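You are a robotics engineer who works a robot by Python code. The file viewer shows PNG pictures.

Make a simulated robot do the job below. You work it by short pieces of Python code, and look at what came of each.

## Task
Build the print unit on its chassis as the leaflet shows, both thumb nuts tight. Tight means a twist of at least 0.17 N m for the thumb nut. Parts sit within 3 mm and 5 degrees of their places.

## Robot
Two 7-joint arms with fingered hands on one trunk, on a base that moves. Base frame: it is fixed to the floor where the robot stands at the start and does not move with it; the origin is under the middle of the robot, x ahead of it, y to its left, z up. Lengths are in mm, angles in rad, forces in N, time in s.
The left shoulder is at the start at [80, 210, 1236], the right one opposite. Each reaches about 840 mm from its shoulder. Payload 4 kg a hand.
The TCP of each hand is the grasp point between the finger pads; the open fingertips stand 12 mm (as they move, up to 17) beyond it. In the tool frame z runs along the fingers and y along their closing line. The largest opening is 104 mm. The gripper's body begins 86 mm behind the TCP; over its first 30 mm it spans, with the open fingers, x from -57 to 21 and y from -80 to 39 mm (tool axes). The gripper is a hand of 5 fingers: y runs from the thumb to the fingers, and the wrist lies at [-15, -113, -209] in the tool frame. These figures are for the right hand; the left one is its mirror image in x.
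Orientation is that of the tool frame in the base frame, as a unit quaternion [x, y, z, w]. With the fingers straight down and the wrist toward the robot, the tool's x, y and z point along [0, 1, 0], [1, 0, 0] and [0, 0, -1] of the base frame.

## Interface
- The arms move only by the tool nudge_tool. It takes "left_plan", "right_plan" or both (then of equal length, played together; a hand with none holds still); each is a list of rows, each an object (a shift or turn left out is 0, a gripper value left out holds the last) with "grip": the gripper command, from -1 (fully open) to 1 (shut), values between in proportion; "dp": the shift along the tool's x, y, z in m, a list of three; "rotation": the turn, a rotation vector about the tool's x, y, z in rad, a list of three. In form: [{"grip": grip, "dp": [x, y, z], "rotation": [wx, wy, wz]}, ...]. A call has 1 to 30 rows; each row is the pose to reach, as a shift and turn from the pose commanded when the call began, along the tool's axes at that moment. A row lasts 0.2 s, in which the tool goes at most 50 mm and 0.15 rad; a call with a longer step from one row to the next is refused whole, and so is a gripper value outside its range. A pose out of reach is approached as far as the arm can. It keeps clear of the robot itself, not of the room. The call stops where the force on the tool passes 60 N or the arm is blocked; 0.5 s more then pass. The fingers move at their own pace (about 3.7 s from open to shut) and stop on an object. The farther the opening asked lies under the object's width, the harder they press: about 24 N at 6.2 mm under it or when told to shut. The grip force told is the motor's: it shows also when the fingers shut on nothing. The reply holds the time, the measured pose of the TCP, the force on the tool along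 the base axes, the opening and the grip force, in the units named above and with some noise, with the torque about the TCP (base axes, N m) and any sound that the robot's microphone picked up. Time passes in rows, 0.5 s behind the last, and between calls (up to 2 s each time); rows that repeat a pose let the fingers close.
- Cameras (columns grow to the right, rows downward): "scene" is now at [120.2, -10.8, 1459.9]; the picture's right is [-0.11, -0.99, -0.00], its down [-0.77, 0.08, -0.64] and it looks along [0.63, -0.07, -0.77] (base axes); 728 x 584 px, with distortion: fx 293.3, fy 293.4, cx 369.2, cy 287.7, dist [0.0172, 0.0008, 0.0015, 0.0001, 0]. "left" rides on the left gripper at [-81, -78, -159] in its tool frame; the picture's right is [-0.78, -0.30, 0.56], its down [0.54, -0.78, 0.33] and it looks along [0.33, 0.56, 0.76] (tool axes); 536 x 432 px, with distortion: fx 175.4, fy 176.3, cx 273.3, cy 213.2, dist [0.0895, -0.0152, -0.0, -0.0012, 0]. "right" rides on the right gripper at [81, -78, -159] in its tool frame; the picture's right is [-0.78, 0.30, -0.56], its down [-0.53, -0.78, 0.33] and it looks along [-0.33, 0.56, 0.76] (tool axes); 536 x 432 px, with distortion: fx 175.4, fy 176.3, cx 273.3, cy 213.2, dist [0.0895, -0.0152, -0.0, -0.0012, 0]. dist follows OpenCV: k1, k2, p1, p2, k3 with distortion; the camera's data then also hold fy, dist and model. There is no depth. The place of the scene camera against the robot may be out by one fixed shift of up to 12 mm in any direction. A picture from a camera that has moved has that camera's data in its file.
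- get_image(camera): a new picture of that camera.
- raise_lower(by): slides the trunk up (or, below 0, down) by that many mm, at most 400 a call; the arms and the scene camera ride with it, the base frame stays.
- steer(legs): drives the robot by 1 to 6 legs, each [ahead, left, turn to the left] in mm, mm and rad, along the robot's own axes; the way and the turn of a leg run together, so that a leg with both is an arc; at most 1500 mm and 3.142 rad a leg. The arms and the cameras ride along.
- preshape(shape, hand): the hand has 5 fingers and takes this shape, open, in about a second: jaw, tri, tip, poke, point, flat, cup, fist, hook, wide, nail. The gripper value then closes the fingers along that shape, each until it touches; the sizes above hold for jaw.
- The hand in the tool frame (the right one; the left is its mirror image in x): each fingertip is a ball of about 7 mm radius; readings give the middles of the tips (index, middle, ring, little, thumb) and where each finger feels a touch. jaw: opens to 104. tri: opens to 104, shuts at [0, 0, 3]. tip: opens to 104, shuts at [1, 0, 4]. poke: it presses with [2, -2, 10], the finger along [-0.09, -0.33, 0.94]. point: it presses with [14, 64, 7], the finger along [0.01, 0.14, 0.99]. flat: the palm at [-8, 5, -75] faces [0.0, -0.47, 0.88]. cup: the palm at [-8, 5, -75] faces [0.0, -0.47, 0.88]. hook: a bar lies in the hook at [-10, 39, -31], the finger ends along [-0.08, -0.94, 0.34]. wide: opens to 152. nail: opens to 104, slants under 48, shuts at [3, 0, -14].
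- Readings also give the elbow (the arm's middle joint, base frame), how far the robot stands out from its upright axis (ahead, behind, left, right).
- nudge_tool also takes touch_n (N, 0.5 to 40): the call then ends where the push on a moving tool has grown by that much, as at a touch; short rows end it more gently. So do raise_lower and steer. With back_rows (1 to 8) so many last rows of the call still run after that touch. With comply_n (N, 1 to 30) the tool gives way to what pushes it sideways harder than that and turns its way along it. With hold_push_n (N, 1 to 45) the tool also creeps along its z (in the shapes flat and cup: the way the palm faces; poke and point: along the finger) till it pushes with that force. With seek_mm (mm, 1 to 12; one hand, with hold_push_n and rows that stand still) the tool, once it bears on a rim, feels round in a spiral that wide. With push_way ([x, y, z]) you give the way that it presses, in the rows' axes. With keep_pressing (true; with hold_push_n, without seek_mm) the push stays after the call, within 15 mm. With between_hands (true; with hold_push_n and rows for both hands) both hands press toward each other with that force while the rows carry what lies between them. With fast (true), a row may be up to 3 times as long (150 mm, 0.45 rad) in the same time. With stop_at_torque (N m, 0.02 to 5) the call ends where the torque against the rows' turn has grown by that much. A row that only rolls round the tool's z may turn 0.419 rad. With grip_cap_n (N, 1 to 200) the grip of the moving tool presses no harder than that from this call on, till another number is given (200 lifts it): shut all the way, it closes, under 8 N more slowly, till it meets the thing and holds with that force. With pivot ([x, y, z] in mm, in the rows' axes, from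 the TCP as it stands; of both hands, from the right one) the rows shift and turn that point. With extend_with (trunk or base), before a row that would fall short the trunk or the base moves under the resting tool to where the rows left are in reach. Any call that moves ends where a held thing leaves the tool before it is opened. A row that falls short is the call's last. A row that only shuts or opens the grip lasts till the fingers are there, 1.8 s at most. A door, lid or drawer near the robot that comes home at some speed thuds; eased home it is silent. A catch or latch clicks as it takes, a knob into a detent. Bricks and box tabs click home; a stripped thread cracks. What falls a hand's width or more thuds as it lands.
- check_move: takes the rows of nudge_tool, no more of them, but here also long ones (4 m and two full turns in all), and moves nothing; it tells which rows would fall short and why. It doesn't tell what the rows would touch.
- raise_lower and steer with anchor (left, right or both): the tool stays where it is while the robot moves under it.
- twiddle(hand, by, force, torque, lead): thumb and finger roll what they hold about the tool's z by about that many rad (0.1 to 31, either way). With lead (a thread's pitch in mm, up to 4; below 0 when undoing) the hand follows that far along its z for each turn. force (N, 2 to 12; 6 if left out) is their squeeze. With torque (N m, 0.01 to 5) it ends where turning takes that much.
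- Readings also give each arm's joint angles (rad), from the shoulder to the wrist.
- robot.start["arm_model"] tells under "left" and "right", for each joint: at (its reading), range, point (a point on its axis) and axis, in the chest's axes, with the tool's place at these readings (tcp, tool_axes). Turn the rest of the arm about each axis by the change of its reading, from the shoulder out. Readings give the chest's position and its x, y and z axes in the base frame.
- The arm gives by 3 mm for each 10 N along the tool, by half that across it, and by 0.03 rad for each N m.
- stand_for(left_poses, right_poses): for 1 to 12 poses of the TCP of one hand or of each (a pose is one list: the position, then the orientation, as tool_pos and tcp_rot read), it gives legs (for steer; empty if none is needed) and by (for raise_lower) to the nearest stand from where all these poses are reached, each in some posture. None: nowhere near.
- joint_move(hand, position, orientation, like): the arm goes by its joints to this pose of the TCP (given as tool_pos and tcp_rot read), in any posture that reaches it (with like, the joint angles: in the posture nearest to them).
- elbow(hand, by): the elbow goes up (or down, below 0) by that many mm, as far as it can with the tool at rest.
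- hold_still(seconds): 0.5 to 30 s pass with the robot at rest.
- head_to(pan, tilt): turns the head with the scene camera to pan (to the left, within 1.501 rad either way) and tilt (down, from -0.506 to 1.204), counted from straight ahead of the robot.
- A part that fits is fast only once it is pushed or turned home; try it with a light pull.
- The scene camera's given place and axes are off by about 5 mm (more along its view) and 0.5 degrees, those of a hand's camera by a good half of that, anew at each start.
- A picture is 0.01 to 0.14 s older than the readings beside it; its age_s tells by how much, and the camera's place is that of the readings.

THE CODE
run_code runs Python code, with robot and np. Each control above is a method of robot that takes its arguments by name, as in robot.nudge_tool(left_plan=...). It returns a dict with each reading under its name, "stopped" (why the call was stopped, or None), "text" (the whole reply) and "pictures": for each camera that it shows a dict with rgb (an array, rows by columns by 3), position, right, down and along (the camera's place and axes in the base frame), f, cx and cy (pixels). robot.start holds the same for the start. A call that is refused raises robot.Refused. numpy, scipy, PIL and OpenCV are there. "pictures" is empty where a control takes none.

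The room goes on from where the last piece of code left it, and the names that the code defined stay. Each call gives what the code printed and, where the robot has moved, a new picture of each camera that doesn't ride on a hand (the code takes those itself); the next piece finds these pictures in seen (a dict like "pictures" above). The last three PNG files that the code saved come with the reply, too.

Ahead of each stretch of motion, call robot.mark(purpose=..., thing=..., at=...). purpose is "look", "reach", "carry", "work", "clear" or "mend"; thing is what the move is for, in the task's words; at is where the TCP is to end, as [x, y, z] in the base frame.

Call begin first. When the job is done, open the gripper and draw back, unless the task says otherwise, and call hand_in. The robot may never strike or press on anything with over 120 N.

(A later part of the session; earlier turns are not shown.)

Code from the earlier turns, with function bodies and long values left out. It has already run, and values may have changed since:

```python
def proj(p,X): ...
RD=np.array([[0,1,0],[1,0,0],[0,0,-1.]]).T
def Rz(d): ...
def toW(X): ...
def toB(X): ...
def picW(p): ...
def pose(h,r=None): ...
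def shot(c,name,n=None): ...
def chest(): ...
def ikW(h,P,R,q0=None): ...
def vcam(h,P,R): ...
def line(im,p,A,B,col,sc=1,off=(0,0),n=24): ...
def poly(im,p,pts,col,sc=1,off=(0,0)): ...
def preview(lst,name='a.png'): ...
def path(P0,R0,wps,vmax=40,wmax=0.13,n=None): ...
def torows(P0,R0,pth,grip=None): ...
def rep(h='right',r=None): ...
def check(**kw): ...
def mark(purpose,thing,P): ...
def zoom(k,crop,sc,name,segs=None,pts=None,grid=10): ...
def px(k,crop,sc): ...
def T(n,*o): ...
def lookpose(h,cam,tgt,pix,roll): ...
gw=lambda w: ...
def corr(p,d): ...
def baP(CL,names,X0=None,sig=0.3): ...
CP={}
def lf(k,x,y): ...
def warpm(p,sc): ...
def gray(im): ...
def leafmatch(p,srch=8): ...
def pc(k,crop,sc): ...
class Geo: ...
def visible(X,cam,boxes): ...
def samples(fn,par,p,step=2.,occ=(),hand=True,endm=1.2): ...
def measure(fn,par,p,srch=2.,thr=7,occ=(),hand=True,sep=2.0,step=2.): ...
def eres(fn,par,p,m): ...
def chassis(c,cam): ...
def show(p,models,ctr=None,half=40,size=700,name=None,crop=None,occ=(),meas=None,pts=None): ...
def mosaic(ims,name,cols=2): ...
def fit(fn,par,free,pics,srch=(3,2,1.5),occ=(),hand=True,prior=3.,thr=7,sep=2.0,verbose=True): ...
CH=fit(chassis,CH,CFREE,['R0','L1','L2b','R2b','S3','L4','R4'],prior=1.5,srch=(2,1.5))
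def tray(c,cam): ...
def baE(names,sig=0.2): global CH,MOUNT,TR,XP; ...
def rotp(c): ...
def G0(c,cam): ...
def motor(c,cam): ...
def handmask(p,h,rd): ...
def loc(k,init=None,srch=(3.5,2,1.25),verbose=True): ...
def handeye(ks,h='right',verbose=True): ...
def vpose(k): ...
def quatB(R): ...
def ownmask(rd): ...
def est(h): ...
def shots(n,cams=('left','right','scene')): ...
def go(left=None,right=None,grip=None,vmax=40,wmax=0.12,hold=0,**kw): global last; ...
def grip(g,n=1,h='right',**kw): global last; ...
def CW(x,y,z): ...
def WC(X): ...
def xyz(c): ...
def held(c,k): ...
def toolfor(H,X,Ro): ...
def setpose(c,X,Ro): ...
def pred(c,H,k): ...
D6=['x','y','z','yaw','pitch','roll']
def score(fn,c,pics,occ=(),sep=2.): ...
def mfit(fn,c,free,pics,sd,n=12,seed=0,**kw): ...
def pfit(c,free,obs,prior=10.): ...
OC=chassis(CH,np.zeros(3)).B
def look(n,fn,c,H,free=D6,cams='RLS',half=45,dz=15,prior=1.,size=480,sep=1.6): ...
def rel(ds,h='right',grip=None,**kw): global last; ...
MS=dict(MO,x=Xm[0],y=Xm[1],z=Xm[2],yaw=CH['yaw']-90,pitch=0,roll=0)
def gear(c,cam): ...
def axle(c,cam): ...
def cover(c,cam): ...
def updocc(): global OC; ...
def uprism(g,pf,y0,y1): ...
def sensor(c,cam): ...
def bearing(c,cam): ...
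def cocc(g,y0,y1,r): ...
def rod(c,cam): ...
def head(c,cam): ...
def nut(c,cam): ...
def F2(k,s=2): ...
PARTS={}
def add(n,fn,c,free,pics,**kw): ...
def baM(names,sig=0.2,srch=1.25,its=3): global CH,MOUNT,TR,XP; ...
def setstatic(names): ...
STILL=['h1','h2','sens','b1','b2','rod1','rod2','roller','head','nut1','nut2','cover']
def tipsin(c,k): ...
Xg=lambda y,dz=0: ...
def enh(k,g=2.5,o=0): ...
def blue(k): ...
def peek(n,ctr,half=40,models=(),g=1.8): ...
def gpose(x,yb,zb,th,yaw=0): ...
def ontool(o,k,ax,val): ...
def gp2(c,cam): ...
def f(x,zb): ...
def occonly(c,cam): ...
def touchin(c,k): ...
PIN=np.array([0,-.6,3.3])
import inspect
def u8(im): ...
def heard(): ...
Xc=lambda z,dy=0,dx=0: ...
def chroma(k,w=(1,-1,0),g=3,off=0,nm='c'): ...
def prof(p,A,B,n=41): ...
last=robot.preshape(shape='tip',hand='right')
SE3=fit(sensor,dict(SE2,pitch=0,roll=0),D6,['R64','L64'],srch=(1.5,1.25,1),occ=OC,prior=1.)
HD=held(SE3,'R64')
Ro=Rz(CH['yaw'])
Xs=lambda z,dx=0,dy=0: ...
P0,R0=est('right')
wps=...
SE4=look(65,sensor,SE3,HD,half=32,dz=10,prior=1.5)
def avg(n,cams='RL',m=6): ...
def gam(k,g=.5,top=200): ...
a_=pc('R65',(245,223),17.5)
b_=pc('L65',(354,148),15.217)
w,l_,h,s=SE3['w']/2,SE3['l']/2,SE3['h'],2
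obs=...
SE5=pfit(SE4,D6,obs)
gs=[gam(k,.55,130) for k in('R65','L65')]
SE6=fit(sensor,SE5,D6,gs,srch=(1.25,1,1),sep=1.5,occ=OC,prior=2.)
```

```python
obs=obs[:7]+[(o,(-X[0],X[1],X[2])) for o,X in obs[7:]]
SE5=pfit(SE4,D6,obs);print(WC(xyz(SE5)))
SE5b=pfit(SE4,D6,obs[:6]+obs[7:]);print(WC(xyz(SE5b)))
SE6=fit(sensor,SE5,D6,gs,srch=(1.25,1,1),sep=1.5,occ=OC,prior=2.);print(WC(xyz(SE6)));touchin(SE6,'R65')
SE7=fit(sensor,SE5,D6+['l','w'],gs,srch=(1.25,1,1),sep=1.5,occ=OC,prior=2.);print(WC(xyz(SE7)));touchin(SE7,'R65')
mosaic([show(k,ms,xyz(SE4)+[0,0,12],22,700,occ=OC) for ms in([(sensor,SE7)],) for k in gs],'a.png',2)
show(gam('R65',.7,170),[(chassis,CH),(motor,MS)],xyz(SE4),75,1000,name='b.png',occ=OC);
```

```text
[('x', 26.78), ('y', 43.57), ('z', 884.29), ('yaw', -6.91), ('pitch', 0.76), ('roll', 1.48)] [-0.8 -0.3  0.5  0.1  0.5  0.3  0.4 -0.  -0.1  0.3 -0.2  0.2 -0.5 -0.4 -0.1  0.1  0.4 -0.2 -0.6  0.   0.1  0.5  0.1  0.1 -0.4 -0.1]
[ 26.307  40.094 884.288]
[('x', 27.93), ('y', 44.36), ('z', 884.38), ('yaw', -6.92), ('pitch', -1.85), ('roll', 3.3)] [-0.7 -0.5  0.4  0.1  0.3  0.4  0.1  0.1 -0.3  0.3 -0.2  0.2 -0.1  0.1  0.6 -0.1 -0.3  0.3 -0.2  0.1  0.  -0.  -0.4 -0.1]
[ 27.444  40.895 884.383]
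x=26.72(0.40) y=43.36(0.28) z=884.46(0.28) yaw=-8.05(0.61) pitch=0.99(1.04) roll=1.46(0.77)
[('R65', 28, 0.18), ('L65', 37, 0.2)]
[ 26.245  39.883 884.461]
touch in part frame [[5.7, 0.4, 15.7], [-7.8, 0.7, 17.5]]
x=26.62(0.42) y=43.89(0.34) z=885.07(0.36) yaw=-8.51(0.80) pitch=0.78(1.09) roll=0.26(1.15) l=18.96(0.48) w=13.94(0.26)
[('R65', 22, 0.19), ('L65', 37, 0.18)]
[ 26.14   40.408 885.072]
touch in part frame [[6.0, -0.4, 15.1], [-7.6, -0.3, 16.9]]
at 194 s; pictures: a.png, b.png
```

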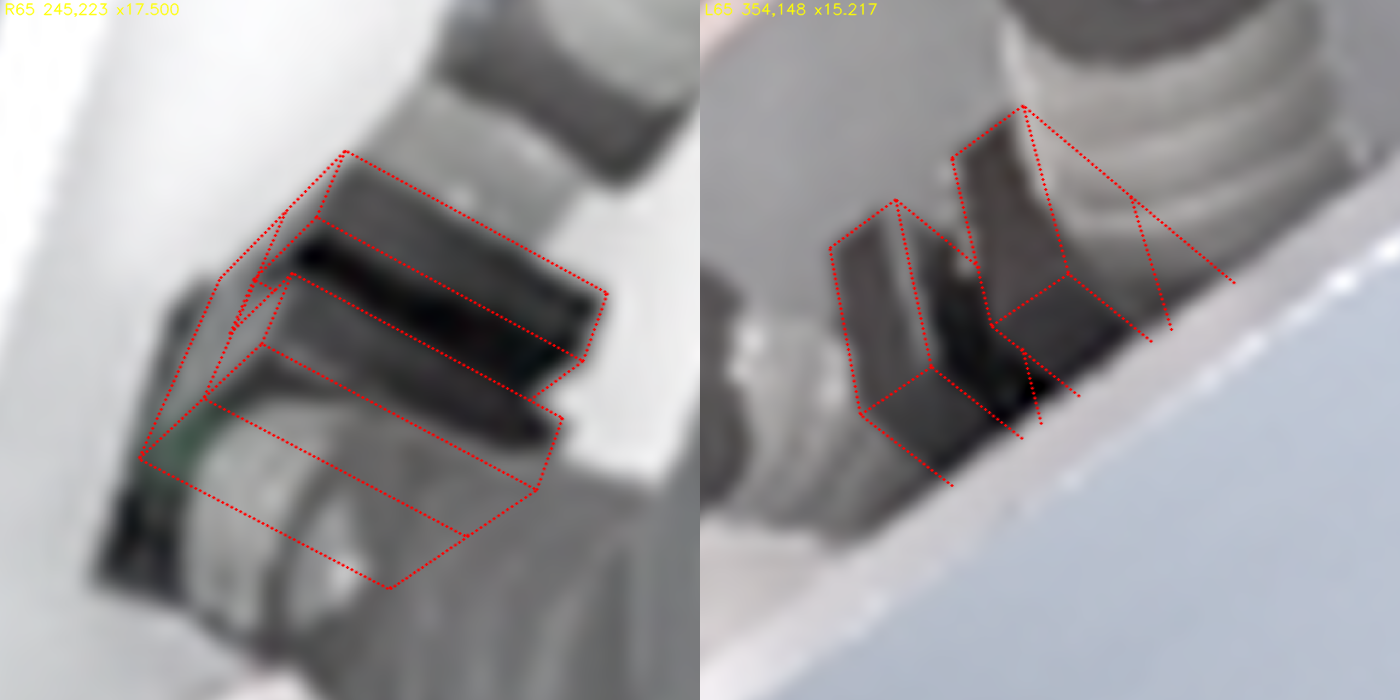

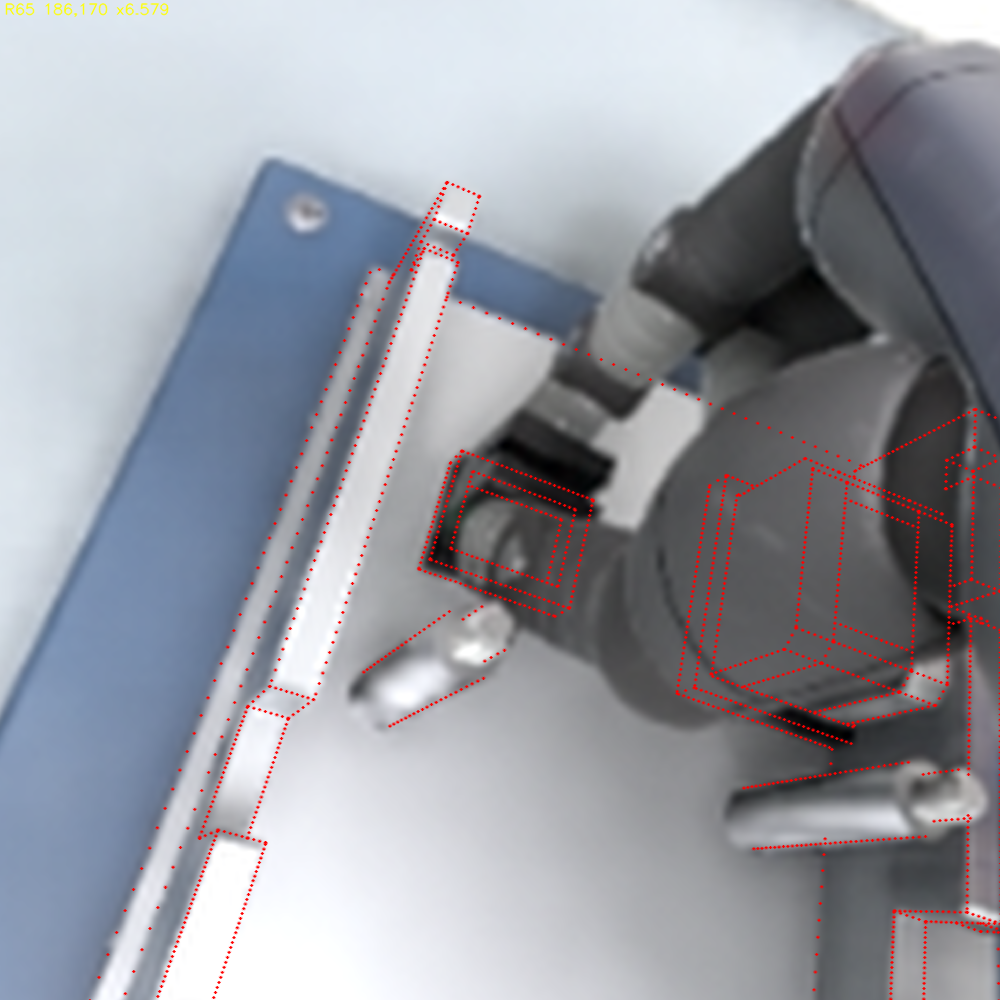

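```python
def look2(n,fn,c,H,free=D6,cams='RL',half=25,dz=10,prior=1.5,size=600,sep=1.5,g=(.55,130),srch=(1.5,1,1),extra=(),new=True):
    if new: shots(n)
    for k in('S','L'): CP[k+str(n)]['mask']=None
    ks=[gam(x+str(n),*g) for x in cams]
    c2=pred(c,H,'R%s'%n) if H is not None else c;print('pred',{k:round(float(c2.get(k,0)),2) for k in D6})
    c3=fit(fn,c2,free,ks,srch=srch,sep=sep,occ=OC,prior=prior);print('in chassis frame',WC(xyz(c3)).round(2))
    if any(last.get('right_touch') or []): touchin(c3,'R%s'%n)
    mosaic([show(k,ms,xyz(c3)+[0,0,dz],half,size if len(ks)<3 else 480,occ=OC) for ms in([(fn,c3)]+list(extra),[]) for k in ks],'a.png',len(ks))
    return c3
HD=held(dict(SE6,yaw=-7.5),'R65')
go(right=[toolfor(HD,Xs(882.5),Ro)],vmax=2,wmax=.04,hold=1)
SE8=look2(66,sensor,SE6,HD)
```

```text
right t 195.7 P [ 27.4  36.1 904.9] rot [ 0.28 -0.71 10.53] F [-0.1  0.2 -0.2] M [ 0.01 -0.01  0.01] w 6.9 gf 16.1 stop None
    right_touch [[2.3, 4.9, 3.6], None, None, None, [1.0, -9.2, 2.2]]
    right joints allow a turn about the tool's z of [2.094, -3.84]
L66 d [-0.1  1.2 -0.9 -0.6  1.7  0.1] sd [0.22 0.11 0.12] leaf 12 edges [307, 23, 52] med 0.37
R66 d [-1.1  0.2  0.6  0.2  2.2 -1. ] sd [0.11 0.14 0.1 ] leaf 28 edges [266, 6, 5] med 0.34
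S66 d [-0.6 -0.1  0.9  0.3  0.2  0.4] sd [0.7  0.71 0.31] leaf 40 edges [39, 41, 3, 3, 6, 6, 21, 23] med 0.22
vpose [ 26.85  37.17 903.72] [ 0.4  -0.74 10.62] minus reading [-0.55  1.09 -1.18]
pred {'x': 25.91, 'y': 38.92, 'z': 883.65, 'yaw': -0.93, 'pitch': -0.13, 'roll': 0.15}
x=25.91(0.39) y=39.16(0.25) z=883.43(0.31) yaw=-0.56(0.64) pitch=0.11(0.92) roll=0.79(0.86)
[('R66', 33, 0.17), ('L66', 27, 0.21)]
in chassis frame [ 25.49  35.67 883.43]
touch in part frame [[5.8, 1.3, 17.2], [-8.3, -0.5, 18.2]]
at 196 s; pictures: scene, a.png
```

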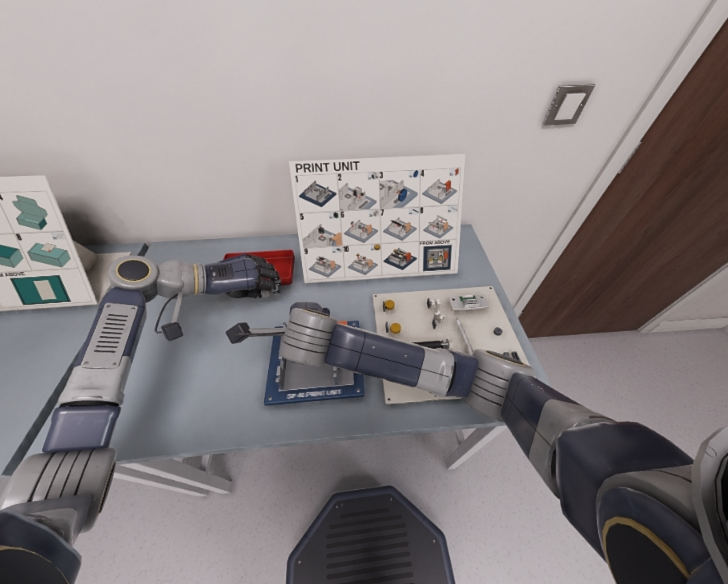

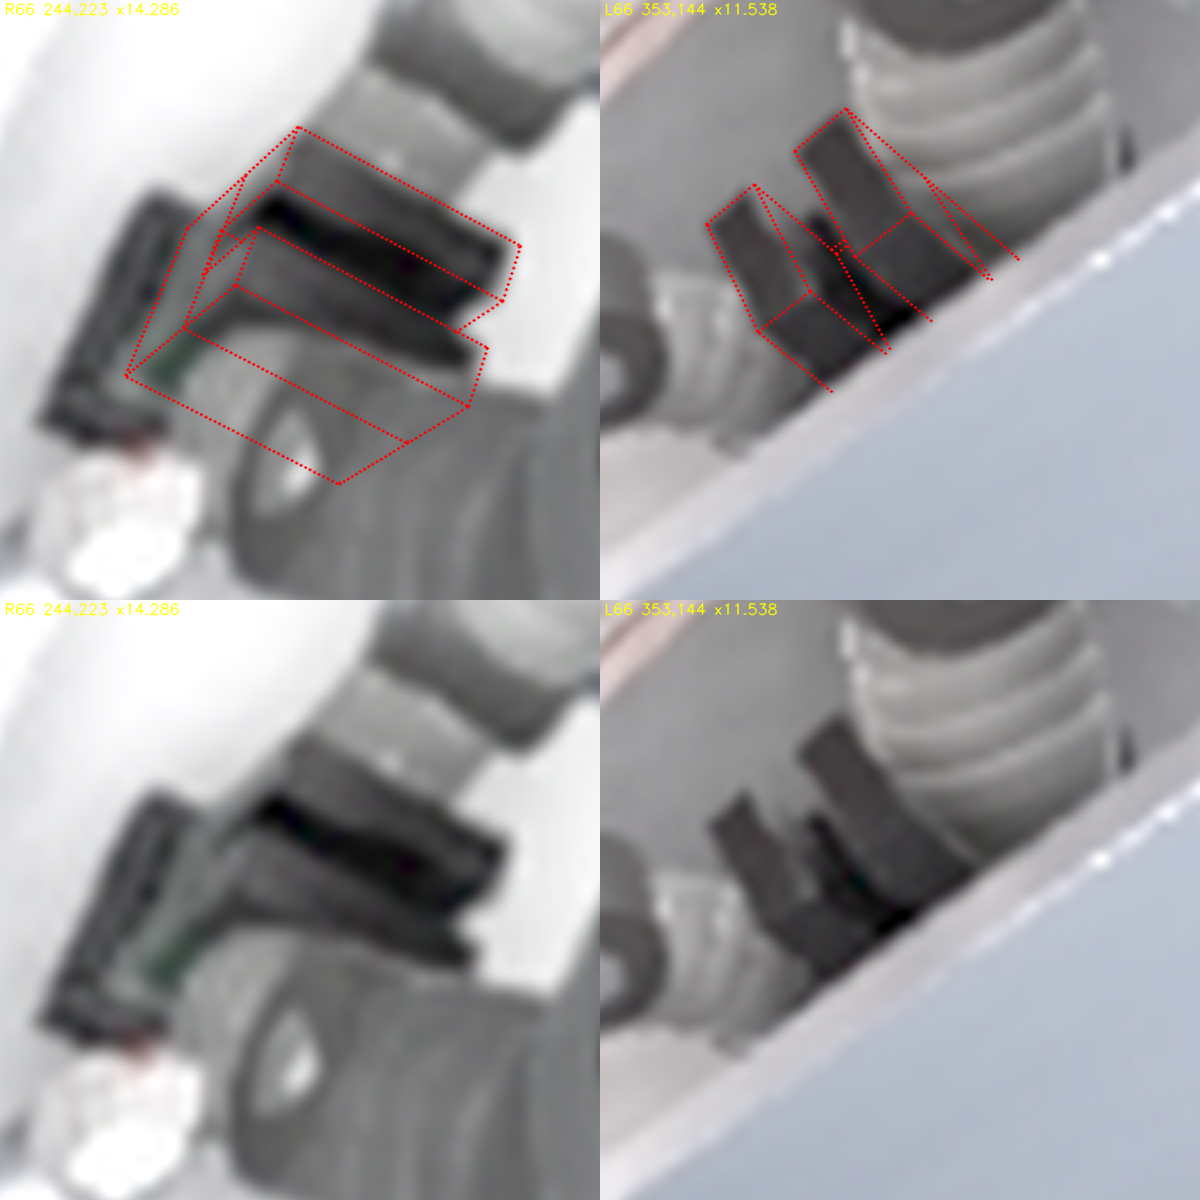

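```python
HD=held(SE8,'R66')
go(right=[toolfor(HD,Xs(882),Ro),toolfor(HD,Xs(874.5),Ro)],vmax=.8,wmax=.01,touch_n=3);heard()
SE9=look2(67,sensor,SE8,HD)
```

```text
right t 198.5 P [ 28.2  36.2 895.9] rot [ 0.19 -0.57  9.51] F [-0.7  0.6  0. ] M [ 0.01 -0.03  0.01] w 6.9 gf 15.7 stop None
    right_touch [[2.5, 5.1, 2.5], None, None, None, [2.2, -9.2, 3.4]]
    right joints allow a turn about the tool's z of [2.094, -3.665]
sound: []
L67 d [-0.1  1.1 -0.8 -0.6  1.6  0. ] sd [0.22 0.11 0.12] leaf 12 edges [268, 26, 38] med 0.32
R67 d [-0.8 -0.1  0.2 -0.5  1.9  0. ] sd [0.09 0.12 0.09] leaf 27 edges [312, 6] med 0.35
S67 d [-0.5 -0.1  0.7  0.3  0.2  0.5] sd [0.7  0.72 0.31] leaf 40 edges [34, 41, 3, 5, 5, 6, 23, 23] med 0.2
vpose [ 27.3   37.66 895.53] [ 0.32 -0.53  9.49] minus reading [-0.92  1.49 -0.37]
pred {'x': 26.29, 'y': 39.25, 'z': 875.21, 'yaw': -0.61, 'pitch': 0.32, 'roll': -0.34}
x=26.71(0.58) y=38.64(0.39) z=874.47(0.50) yaw=-0.36(1.04) pitch=0.58(1.23) roll=-1.13(1.23)
[('R67', 24, 0.12), ('L67', 17, 0.2)]
in chassis frame [ 26.29  35.16 874.47]
touch in part frame [[5.5, 1.6, 19.2], [-8.8, 1.3, 17.9]]
at 199 s; pictures: scene, a.png
```

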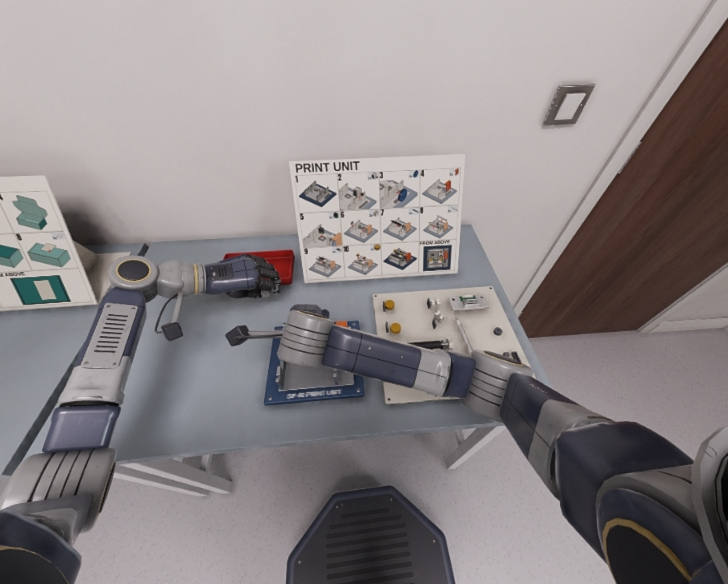

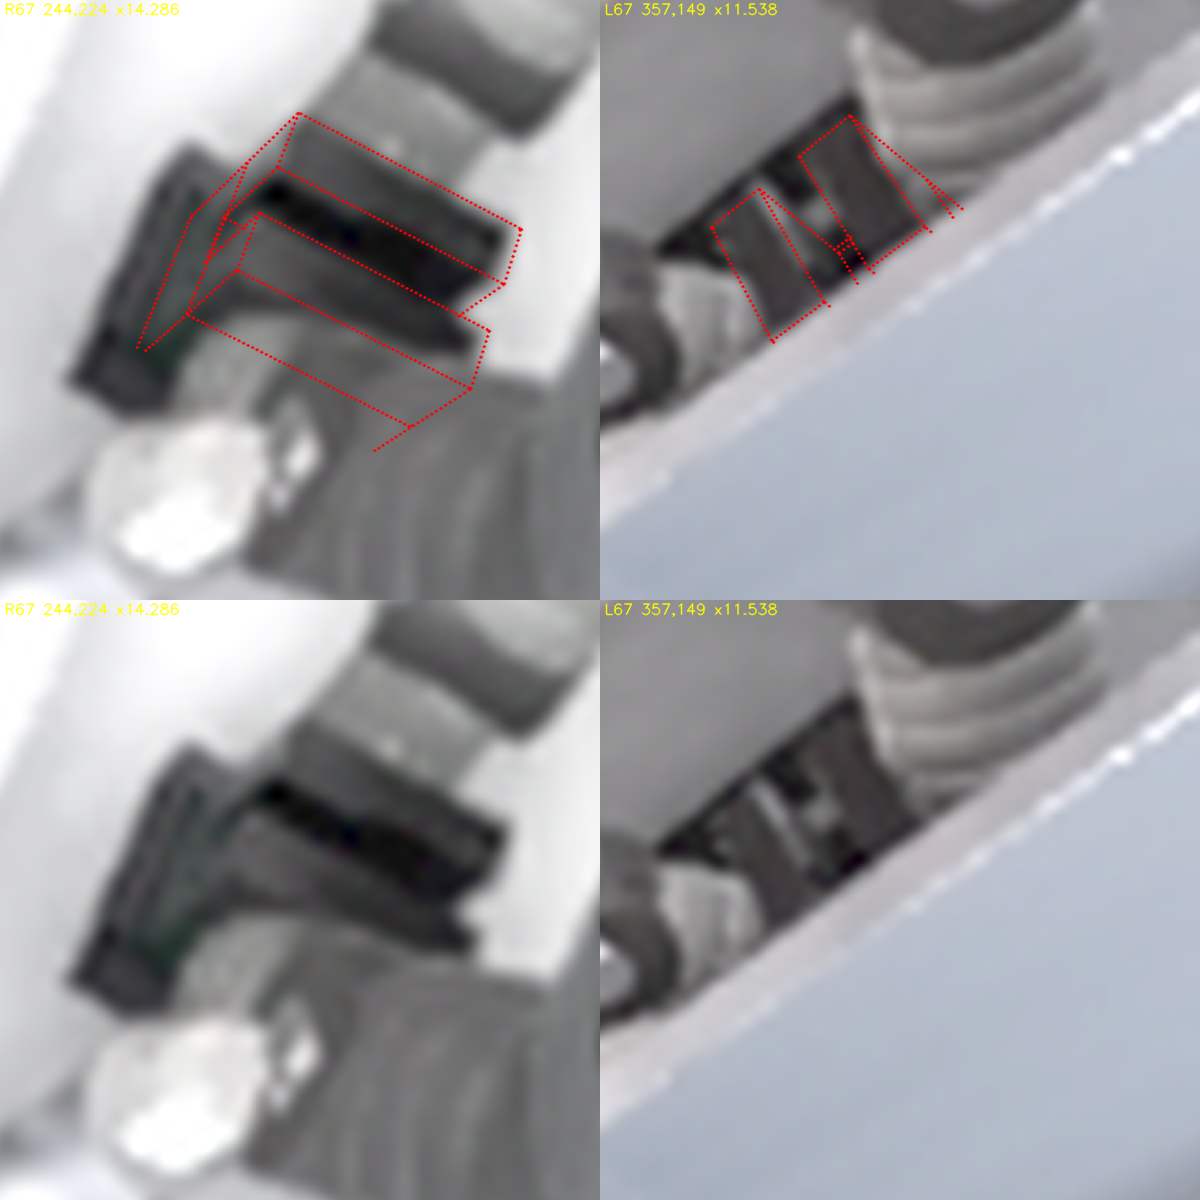

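```python
mark('work','sensor',toolfor(HD,Xs(873.2),Ro)[0])
rel([[-.05*i,0,-.7*i] for i in range(1,10)],touch_n=9);heard()
snapped='snap' in last['text']
SE10=look2(68,sensor,SE9,HD)
if snapped:
    f=last['right_wrist_force'][2];d=.45*f+2.2
    rel([[0,0,d*i/4] for i in range(1,5)]+[[0,0,d]]*2);heard()
```

```text
right t 201.1 P [ 28.1  36.3 894.5] rot [ 0.22 -0.86  9.72] F [-0.  -0.2  1.8] M [ 0.02  0.02 -0.03] w 6.9 gf 16.1 stop stopped in row 9 (right hand): the force on the tool changed by as much as was asked; the commanded pose now lies on the row's line, as far along as the tool got
    right_touch [[1.5, 5.8, 5.2], None, None, None, [1.1, -9.5, 2.8]]
    right joints allow a turn about the tool's z of [2.094, -3.665]
    heard snap
    stopped in row 9 (right hand) the force on the tool changed by as much as was asked; the commanded pose now lies on the row's line, as far along as the tool got
sound: ['heard: snap']
L68 d [ 0.   1.2 -0.5 -0.4  1.6 -0.3] sd [0.24 0.11 0.13] leaf 12 edges [264, 25, 41] med 0.35
R68 d [-1.3  0.4  0.8 -0.1  0.8  0.5] sd [0.09 0.11 0.08] leaf 27 edges [321, 6, 1] med 0.34
S68 d [-0.4 -0.1  0.8  0.2  0.2  0.4] sd [0.69 0.71 0.31] leaf 40 edges [34, 41, 3, 4, 6, 5, 22, 23, 2] med 0.21
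vpose [ 26.9   37.98 893.  ] [ 0.32 -0.82  9.65] minus reading [-1.16  1.65 -1.5 ]
pred {'x': 25.99, 'y': 39.62, 'z': 872.68, 'yaw': -0.65, 'pitch': 0.03, 'roll': -0.18}
x=26.33(0.50) y=39.62(0.55) z=871.20(0.58) yaw=0.19(1.10) pitch=0.45(1.20) roll=0.03(1.30)
[('R68', 27, 0.18), ('L68', 13, 0.35)]
in chassis frame [ 25.9   36.13 871.2 ]
touch in part frame [[6.3, 0.7, 17.1], [-9.0, -0.1, 19.0]]
right t 202.3 P [ 26.7  36.9 896.3] rot [ 0.21 -0.8   9.63] F [ 0.7  0.2 -5.6] M [-0.02 -0.02 -0.01] w 6.8 gf 15.9 stop None
    right_mean force [0.04, -0.31, -4.85]
    right_touch [[2.2, 6.3, 4.0], None, None, None, [0.3, -7.4, 3.1]]
    right joints allow a turn about the tool's z of [2.094, -3.665]
sound: []
at 202 s; pictures: scene, a.png
```

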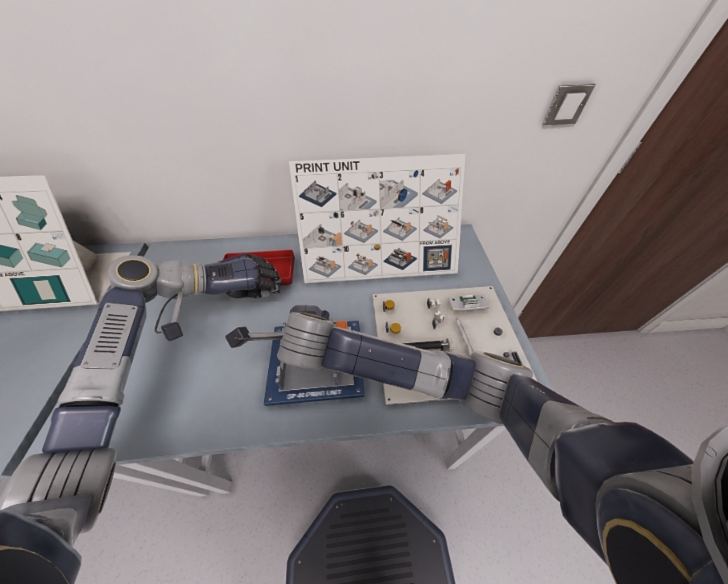

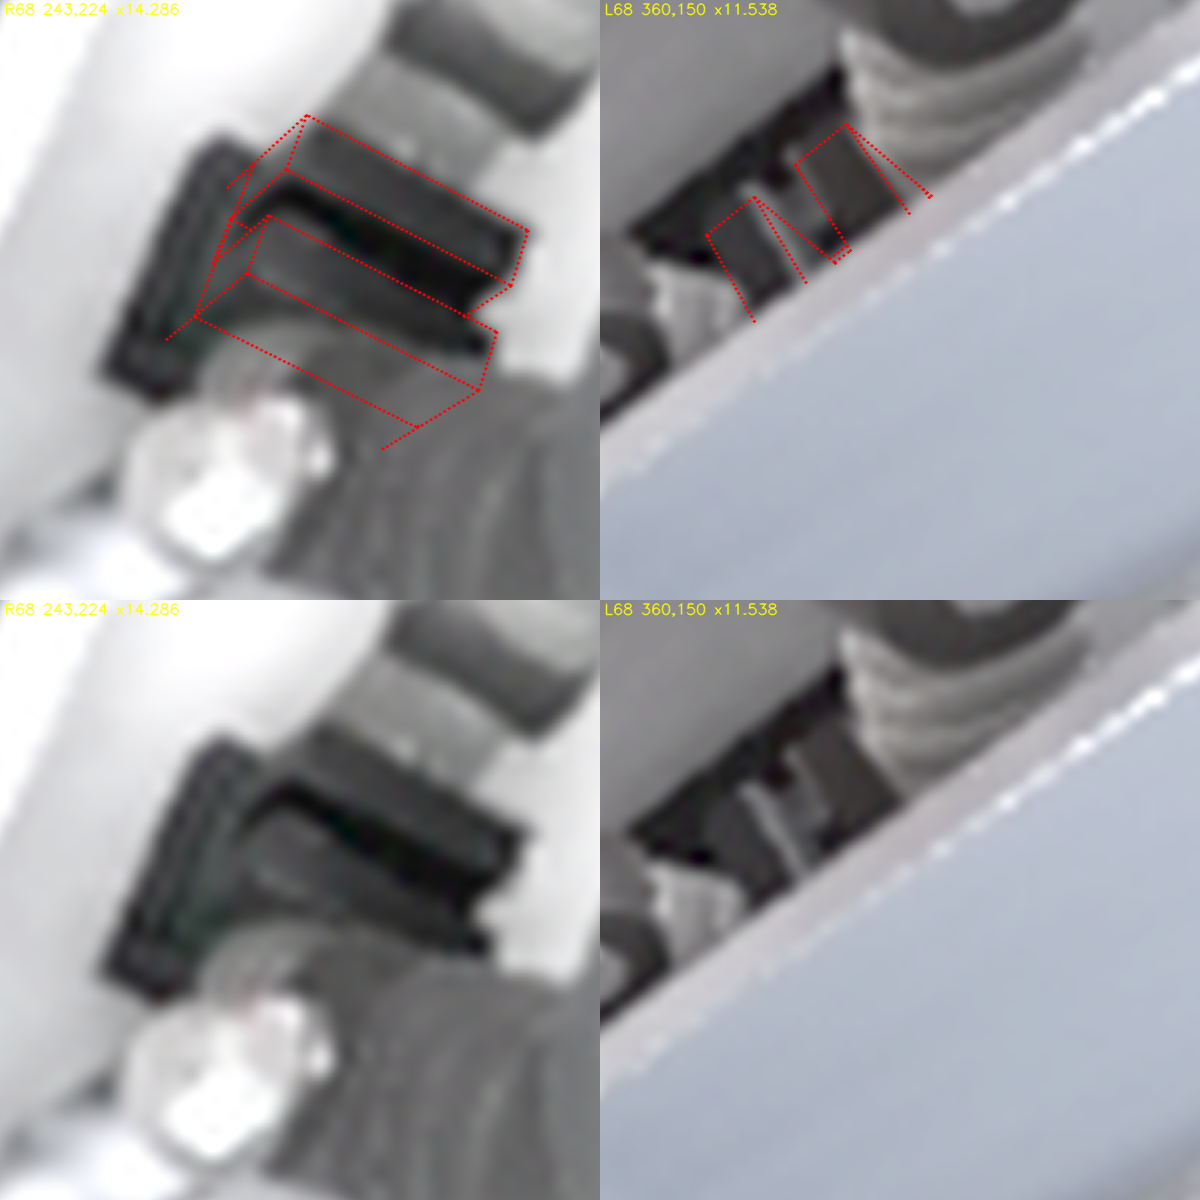

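```python
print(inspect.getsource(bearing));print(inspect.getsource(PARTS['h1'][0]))
for k in('b1','b2','h1','h2'): print(k,{a:round(float(b),2) for a,b in PARTS[k][1].items()})
c=np.array([92,-283,875.])
ds=sorted([(np.linalg.norm(p['position']-c),k) for k,p in CP.items() if k[0]=='R' and 10<proj(p,c)[0][0]<526 and 10<proj(p,c)[0][1]<422 and (p.get('mask') is None or not p['mask'][int(proj(p,c)[0][1]),int(proj(p,c)[0][0])])])
print(ds[:20])
ks=[k for d,k in ds[:10]]+['S56','L56']
mosaic([show(k,[PARTS[m][:2] for m in('b1','b2','h1','h2')],c,45,400,occ=OC) for k in ks],'a.png',4)
```

```text
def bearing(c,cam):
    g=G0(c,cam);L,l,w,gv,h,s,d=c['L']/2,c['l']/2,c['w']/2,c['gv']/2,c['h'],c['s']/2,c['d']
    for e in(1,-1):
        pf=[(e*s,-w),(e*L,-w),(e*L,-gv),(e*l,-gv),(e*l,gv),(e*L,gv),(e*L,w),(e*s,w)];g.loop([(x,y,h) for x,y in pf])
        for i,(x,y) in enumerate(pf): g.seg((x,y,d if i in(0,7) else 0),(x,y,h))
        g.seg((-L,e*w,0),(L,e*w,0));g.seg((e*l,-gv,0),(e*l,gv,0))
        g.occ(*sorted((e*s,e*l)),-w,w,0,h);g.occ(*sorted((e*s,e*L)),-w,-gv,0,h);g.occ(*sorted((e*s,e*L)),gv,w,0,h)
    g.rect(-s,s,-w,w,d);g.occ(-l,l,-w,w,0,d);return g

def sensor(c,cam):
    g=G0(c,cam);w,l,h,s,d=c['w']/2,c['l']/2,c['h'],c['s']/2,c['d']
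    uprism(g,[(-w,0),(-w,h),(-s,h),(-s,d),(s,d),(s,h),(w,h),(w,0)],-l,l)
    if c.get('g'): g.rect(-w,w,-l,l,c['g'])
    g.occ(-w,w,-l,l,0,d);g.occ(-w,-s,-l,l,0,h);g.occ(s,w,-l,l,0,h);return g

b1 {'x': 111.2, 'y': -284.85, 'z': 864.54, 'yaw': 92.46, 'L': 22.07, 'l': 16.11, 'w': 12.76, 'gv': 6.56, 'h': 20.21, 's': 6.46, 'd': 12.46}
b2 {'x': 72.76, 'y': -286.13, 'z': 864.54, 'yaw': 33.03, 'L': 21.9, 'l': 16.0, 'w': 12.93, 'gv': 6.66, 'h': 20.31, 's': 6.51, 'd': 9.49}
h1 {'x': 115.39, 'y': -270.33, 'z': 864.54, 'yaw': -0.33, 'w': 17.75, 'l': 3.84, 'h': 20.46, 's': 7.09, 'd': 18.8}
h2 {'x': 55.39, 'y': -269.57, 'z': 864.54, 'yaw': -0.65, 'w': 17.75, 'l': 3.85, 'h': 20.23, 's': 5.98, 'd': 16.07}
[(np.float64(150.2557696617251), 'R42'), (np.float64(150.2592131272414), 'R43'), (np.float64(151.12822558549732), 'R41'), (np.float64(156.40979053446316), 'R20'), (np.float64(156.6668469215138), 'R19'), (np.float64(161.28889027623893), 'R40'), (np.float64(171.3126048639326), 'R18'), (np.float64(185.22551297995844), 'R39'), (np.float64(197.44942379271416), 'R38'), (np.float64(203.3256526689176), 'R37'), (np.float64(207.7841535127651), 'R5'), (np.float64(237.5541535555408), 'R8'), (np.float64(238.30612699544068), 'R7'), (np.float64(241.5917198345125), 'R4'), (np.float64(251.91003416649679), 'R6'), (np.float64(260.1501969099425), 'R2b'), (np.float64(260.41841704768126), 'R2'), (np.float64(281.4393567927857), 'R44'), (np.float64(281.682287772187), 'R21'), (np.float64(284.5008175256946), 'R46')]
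at 202 s; pictures: a.png
```

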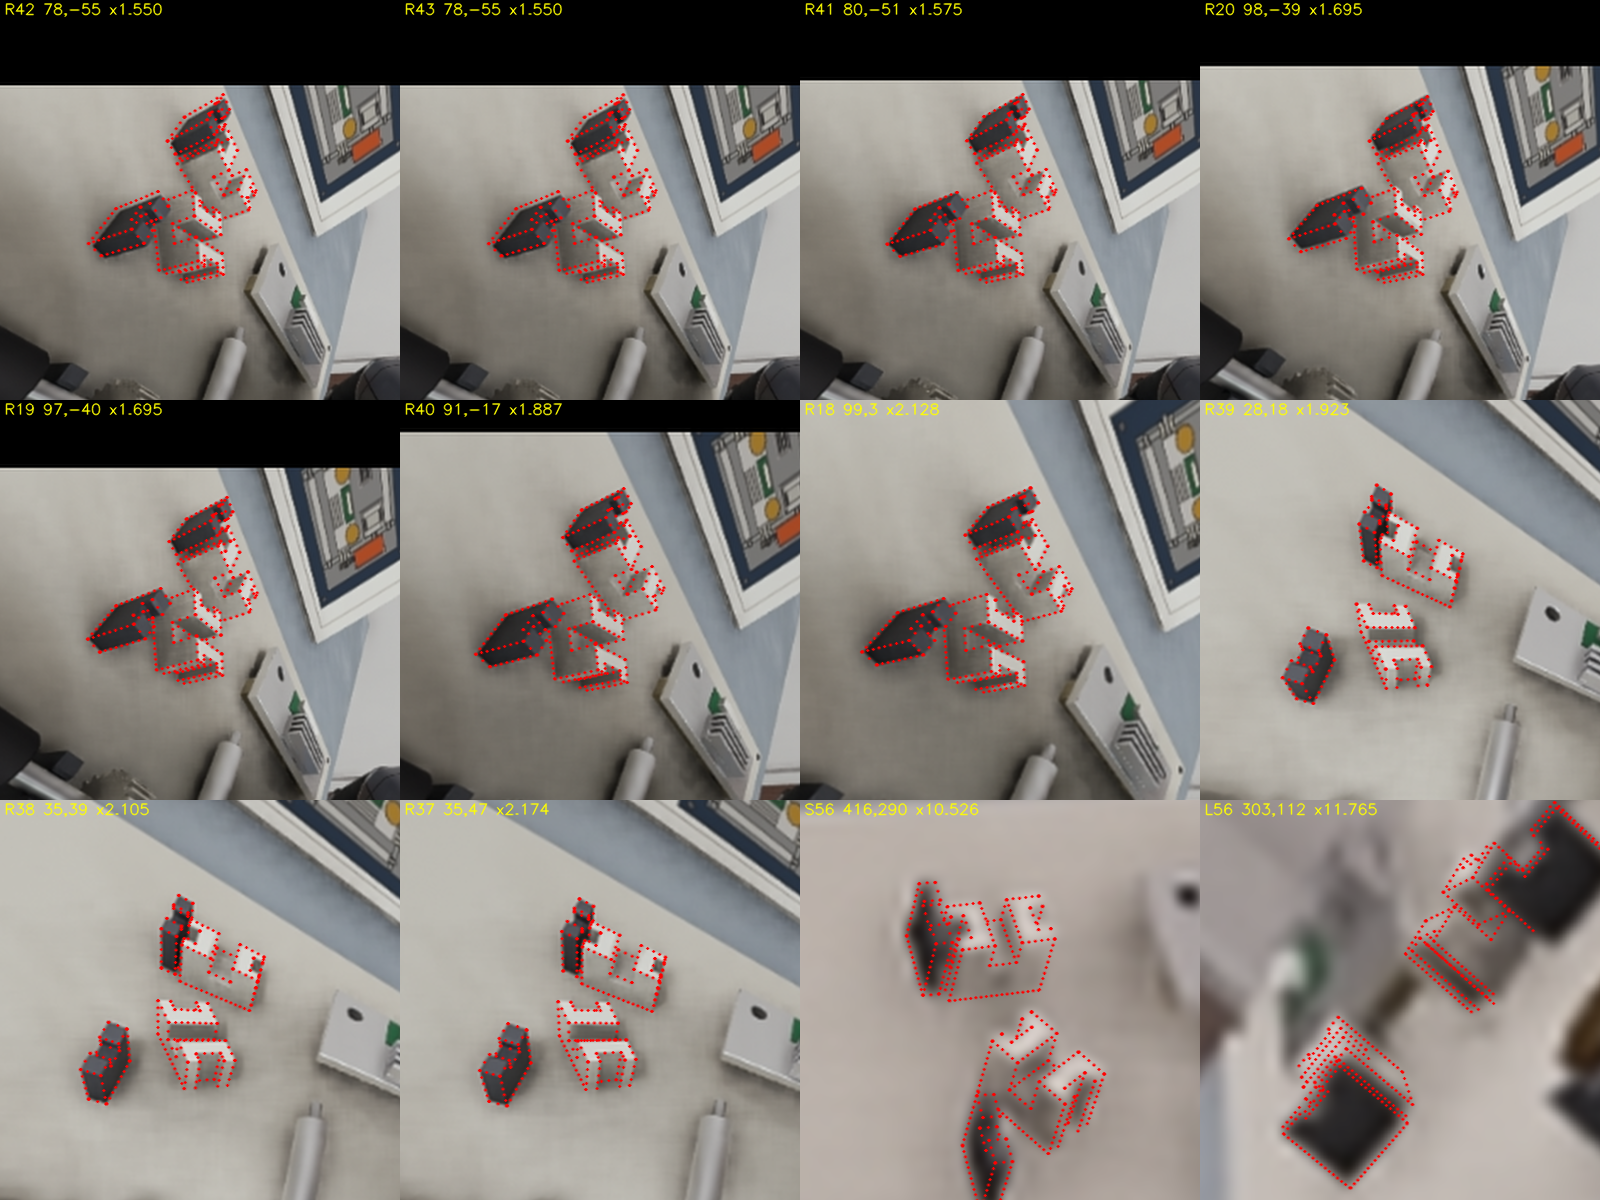

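```python
def release(w,thing,dz=0,n=2):
    P0,R0=est('right');mark('clear',thing,P0+[0,0,30])
    if dz: rel([[0,0,dz]]*3,grip=gw(w))
    else: grip(gw(w),n)
    if any(last.get('right_touch') or []): grip(gw(w),1)
SES=dict(SE10,yaw=CH['yaw'],pitch=0,roll=0);SES.update(zip('xyz',Xs(872.8)));PARTS['sens']=(sensor,SES,D6)
B2=PARTS['b2'][1];STILL.remove('b2');setstatic(STILL)
Rb=Rz(B2['yaw'])@RD;Pg=xyz(B2)+[0,0,17.2]-Rb@PIN
release(22,'sensor',dz=-1.5)
assert not any(last.get('right_touch') or [])
P0,R0=est('right')
mark('reach','bearing',Pg)
go(right=[(P0+[1,-1,22],R0),(P0+[4,-8,62],R0),(np.array([45,-100,962.]),Rz(10)@RD),(Pg+[0,15,55],Rb),(Pg+[0,0,22],Rb)],vmax=25,grip=gw(26),hold=1)
assert last['stopped'] is None
shots(69)
B2b=fit(bearing,B2,['x','y','yaw'],['R69','R39','L69'],srch=(2,1.5,1),occ=OC,prior=1.)
mosaic([show(enh(k,1.2),[(bearing,B2b)],xyz(B2)+[0,0,10],30,480,occ=OC) for k in('R69','L69')]+[show(enh(k,1.5),[(sensor,SES)],xyz(SES),30,480,occ=OC) for k in('S69',)],'a.png',3)
```

```text
right t 203.4 P [ 27.2  36.9 895.6] rot [ 0.22 -0.86  9.72] F [-0.1 -0.  -0.1] M [-0.03 -0.01 -0.01] w 23.8 gf 0.1 stop None
    right_mean force [0.03, -0.48, -0.46]
    right joints allow a turn about the tool's z of [2.094, -3.665]
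right t 207.8 P [  74.9 -288.   907.4] rot [33.    0.33  0.11] F [ 0.4  0.8 -0.2] M [ 0.   -0.03 -0.02] w 25.9 gf 0.0 stop None
    right joints allow a turn about the tool's z of [1.745, -2.967]
L69 d [-0.5  0.4  0.2 -0.5  0.9  0.9] sd [0.17 0.09 0.1 ] leaf 12 edges [411, 60, 67, 8, 10, 4, 14, 9, 20, 46] med 0.35
R69 d [ 0.   0.5  1.  -1.8  2.2 -1.2] sd [0.13 0.13 0.06] leaf 20 edges [115, 35, 2, 25, 83, 35, 30, 24, 60] med 0.32
S69 d [-0.6  0.1  0.8  0.4  0.4  0.4] sd [0.59 0.6  0.25] leaf 40 edges [170, 61, 28, 5, 4, 6, 52, 22, 18, 20] med 0.26
vpose [  74.72 -287.19  906.76] [33.09  0.31  0.08] minus reading [-0.19  0.82 -0.64]
x=72.79(0.07) y=-286.16(0.05) yaw=32.97(0.30)
[('R69', 28, 0.16), ('R39', 91, 0.24), ('L69', 3, 0.19)]
at 208 s; pictures: scene, a.png
```

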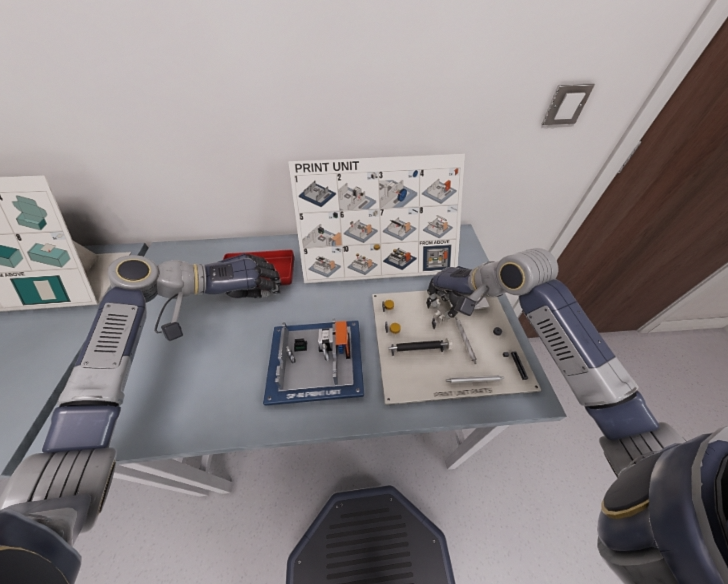

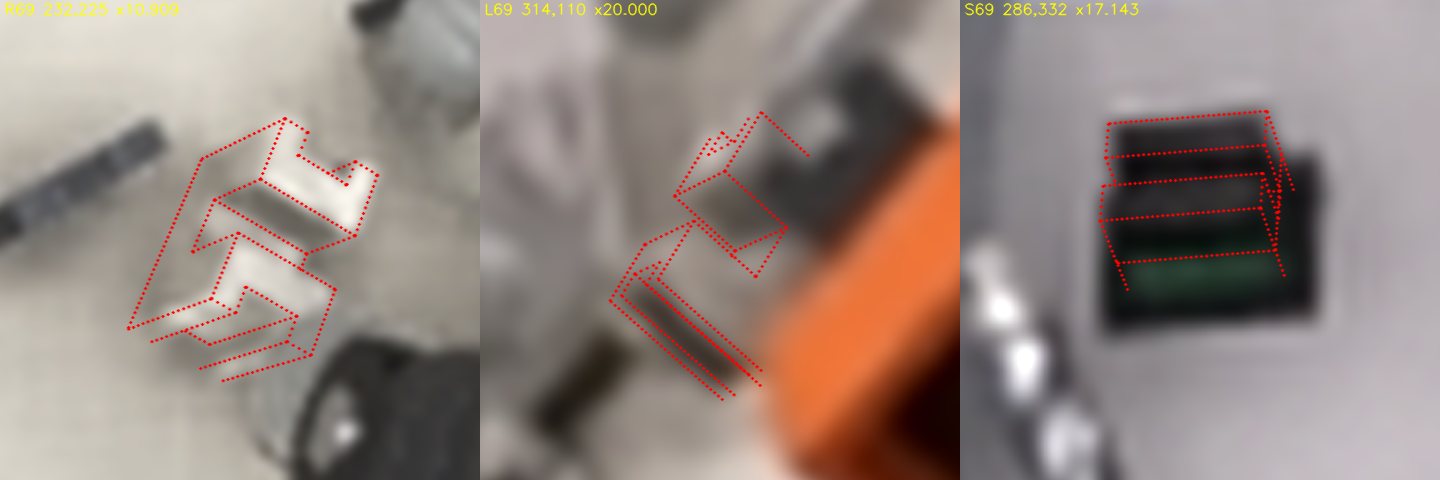

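```python
Pg=xyz(B2b)+[0,0,17.2]-Rb@PIN
go(right=[(Pg+[0,0,15],Rb),(Pg,Rb)],vmax=6,grip=gw(31),hold=1,grip_cap_n=10)
assert last['stopped'] is None
shots(70);tipsin(B2b,'R70')
P,R=est('right');d=Pg-P;print('d',d)
assert np.abs(d).max()<3
if np.abs(d).max()>.7: rel([d,d])
grip(1,2)
B2c=look2(71,bearing,dict(B2b,pitch=0,roll=0),None,g=(1,220),free=D6)
```

```text
right t 209.1 P [  73.1 -284.8  885.7] rot [33.09 -0.11 -0.04] F [ 0.   0.  -0.3] M [-0.    0.01 -0.03] w 30.3 gf 0.0 stop None
    right joints allow a turn about the tool's z of [1.745, -2.793]
L70 d [-0.6  0.3  0.1 -0.5  0.9  0.8] sd [0.17 0.09 0.11] leaf 12 edges [408, 58, 65, 7, 5, 3, 14, 6, 20, 46] med 0.35
R70 d [0.4 0.4 0.5 0.7 1.3 0.5] sd [0.13 0.13 0.07] leaf 20 edges [88, 31, 30, 75, 26, 31, 27, 21] med 0.28
S70 d [-0.5  0.2  0.7  0.5  0.3  0.4] sd [0.59 0.65 0.27] leaf 40 edges [169, 50, 28, 4, 3, 53, 22, 18, 20] med 0.27
vpose [  72.55 -285.99  885.21] [33.14 -0.06  0.03] minus reading [-0.53 -1.14 -0.49]
tips in part frame [[21.4, -0.4, 16.9], [-23.7, 0.5, 17.5]]
d [ 0.74   0.159 -0.167]
right t 209.6 P [  73.1 -284.7  886. ] rot [33.09 -0.14  0.07] F [ 0.  -1.2  0.1] M [0.01 0.04 0.03] w 30.3 gf 0.0 stop None
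    right joints allow a turn about the tool's z of [1.745, -2.793]
right t 211.1 P [  73.1 -284.7  886. ] rot [33.09 -0.14  0.07] F [ 0.7 -0.6 -0.2] M [ 0.03  0.02 -0.02] w 16.3 gf 10.1 stop None
    right_mean force [-0.1, -0.14, -0.04]
    right_touch [[0.6, 10.1, 4.3], None, None, None, [-0.9, -12.0, 3.2]]
    right joints allow a turn about the tool's z of [1.745, -2.793]
[0.9, 12.8, 3.6] [-0.1, -16.9, 2.4]
L71 d [-0.5  0.4  0.1 -0.5  0.8  0.8] sd [0.18 0.09 0.11] leaf 12 edges [406, 57, 65, 8, 3, 4, 14, 6, 20, 46] med 0.36
R71 d [-0.4  0.4  1.2  0.8  1.3  0.4] sd [0.13 0.13 0.07] leaf 20 edges [86, 30, 30, 79, 27, 32, 27, 20] med 0.28
S71 d [-0.5  0.1  0.7  0.4  0.3  0.4] sd [0.59 0.64 0.27] leaf 40 edges [171, 50, 28, 4, 3, 53, 22, 18, 20] med 0.29
vpose [  72.64 -285.45  884.6 ] [33.14 -0.1   0.06] minus reading [-0.51 -0.74 -1.4 ]
pred {'x': 72.79, 'y': -286.16, 'z': 864.54, 'yaw': 32.97, 'pitch': 0.0, 'roll': 0.0}
x=72.26(0.44) y=-285.85(0.36) z=864.86(0.45) yaw=33.02(1.08) pitch=-0.03(1.19) roll=-0.27(1.33)
[('R71', 19, 0.08), ('L71', 13, 0.23)]
in chassis frame [  75.79 -288.75  864.86]
touch in part frame [[10.6, 0.7, 15.5], [-11.5, -0.9, 16.5]]
at 211 s; pictures: scene, a.png
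```

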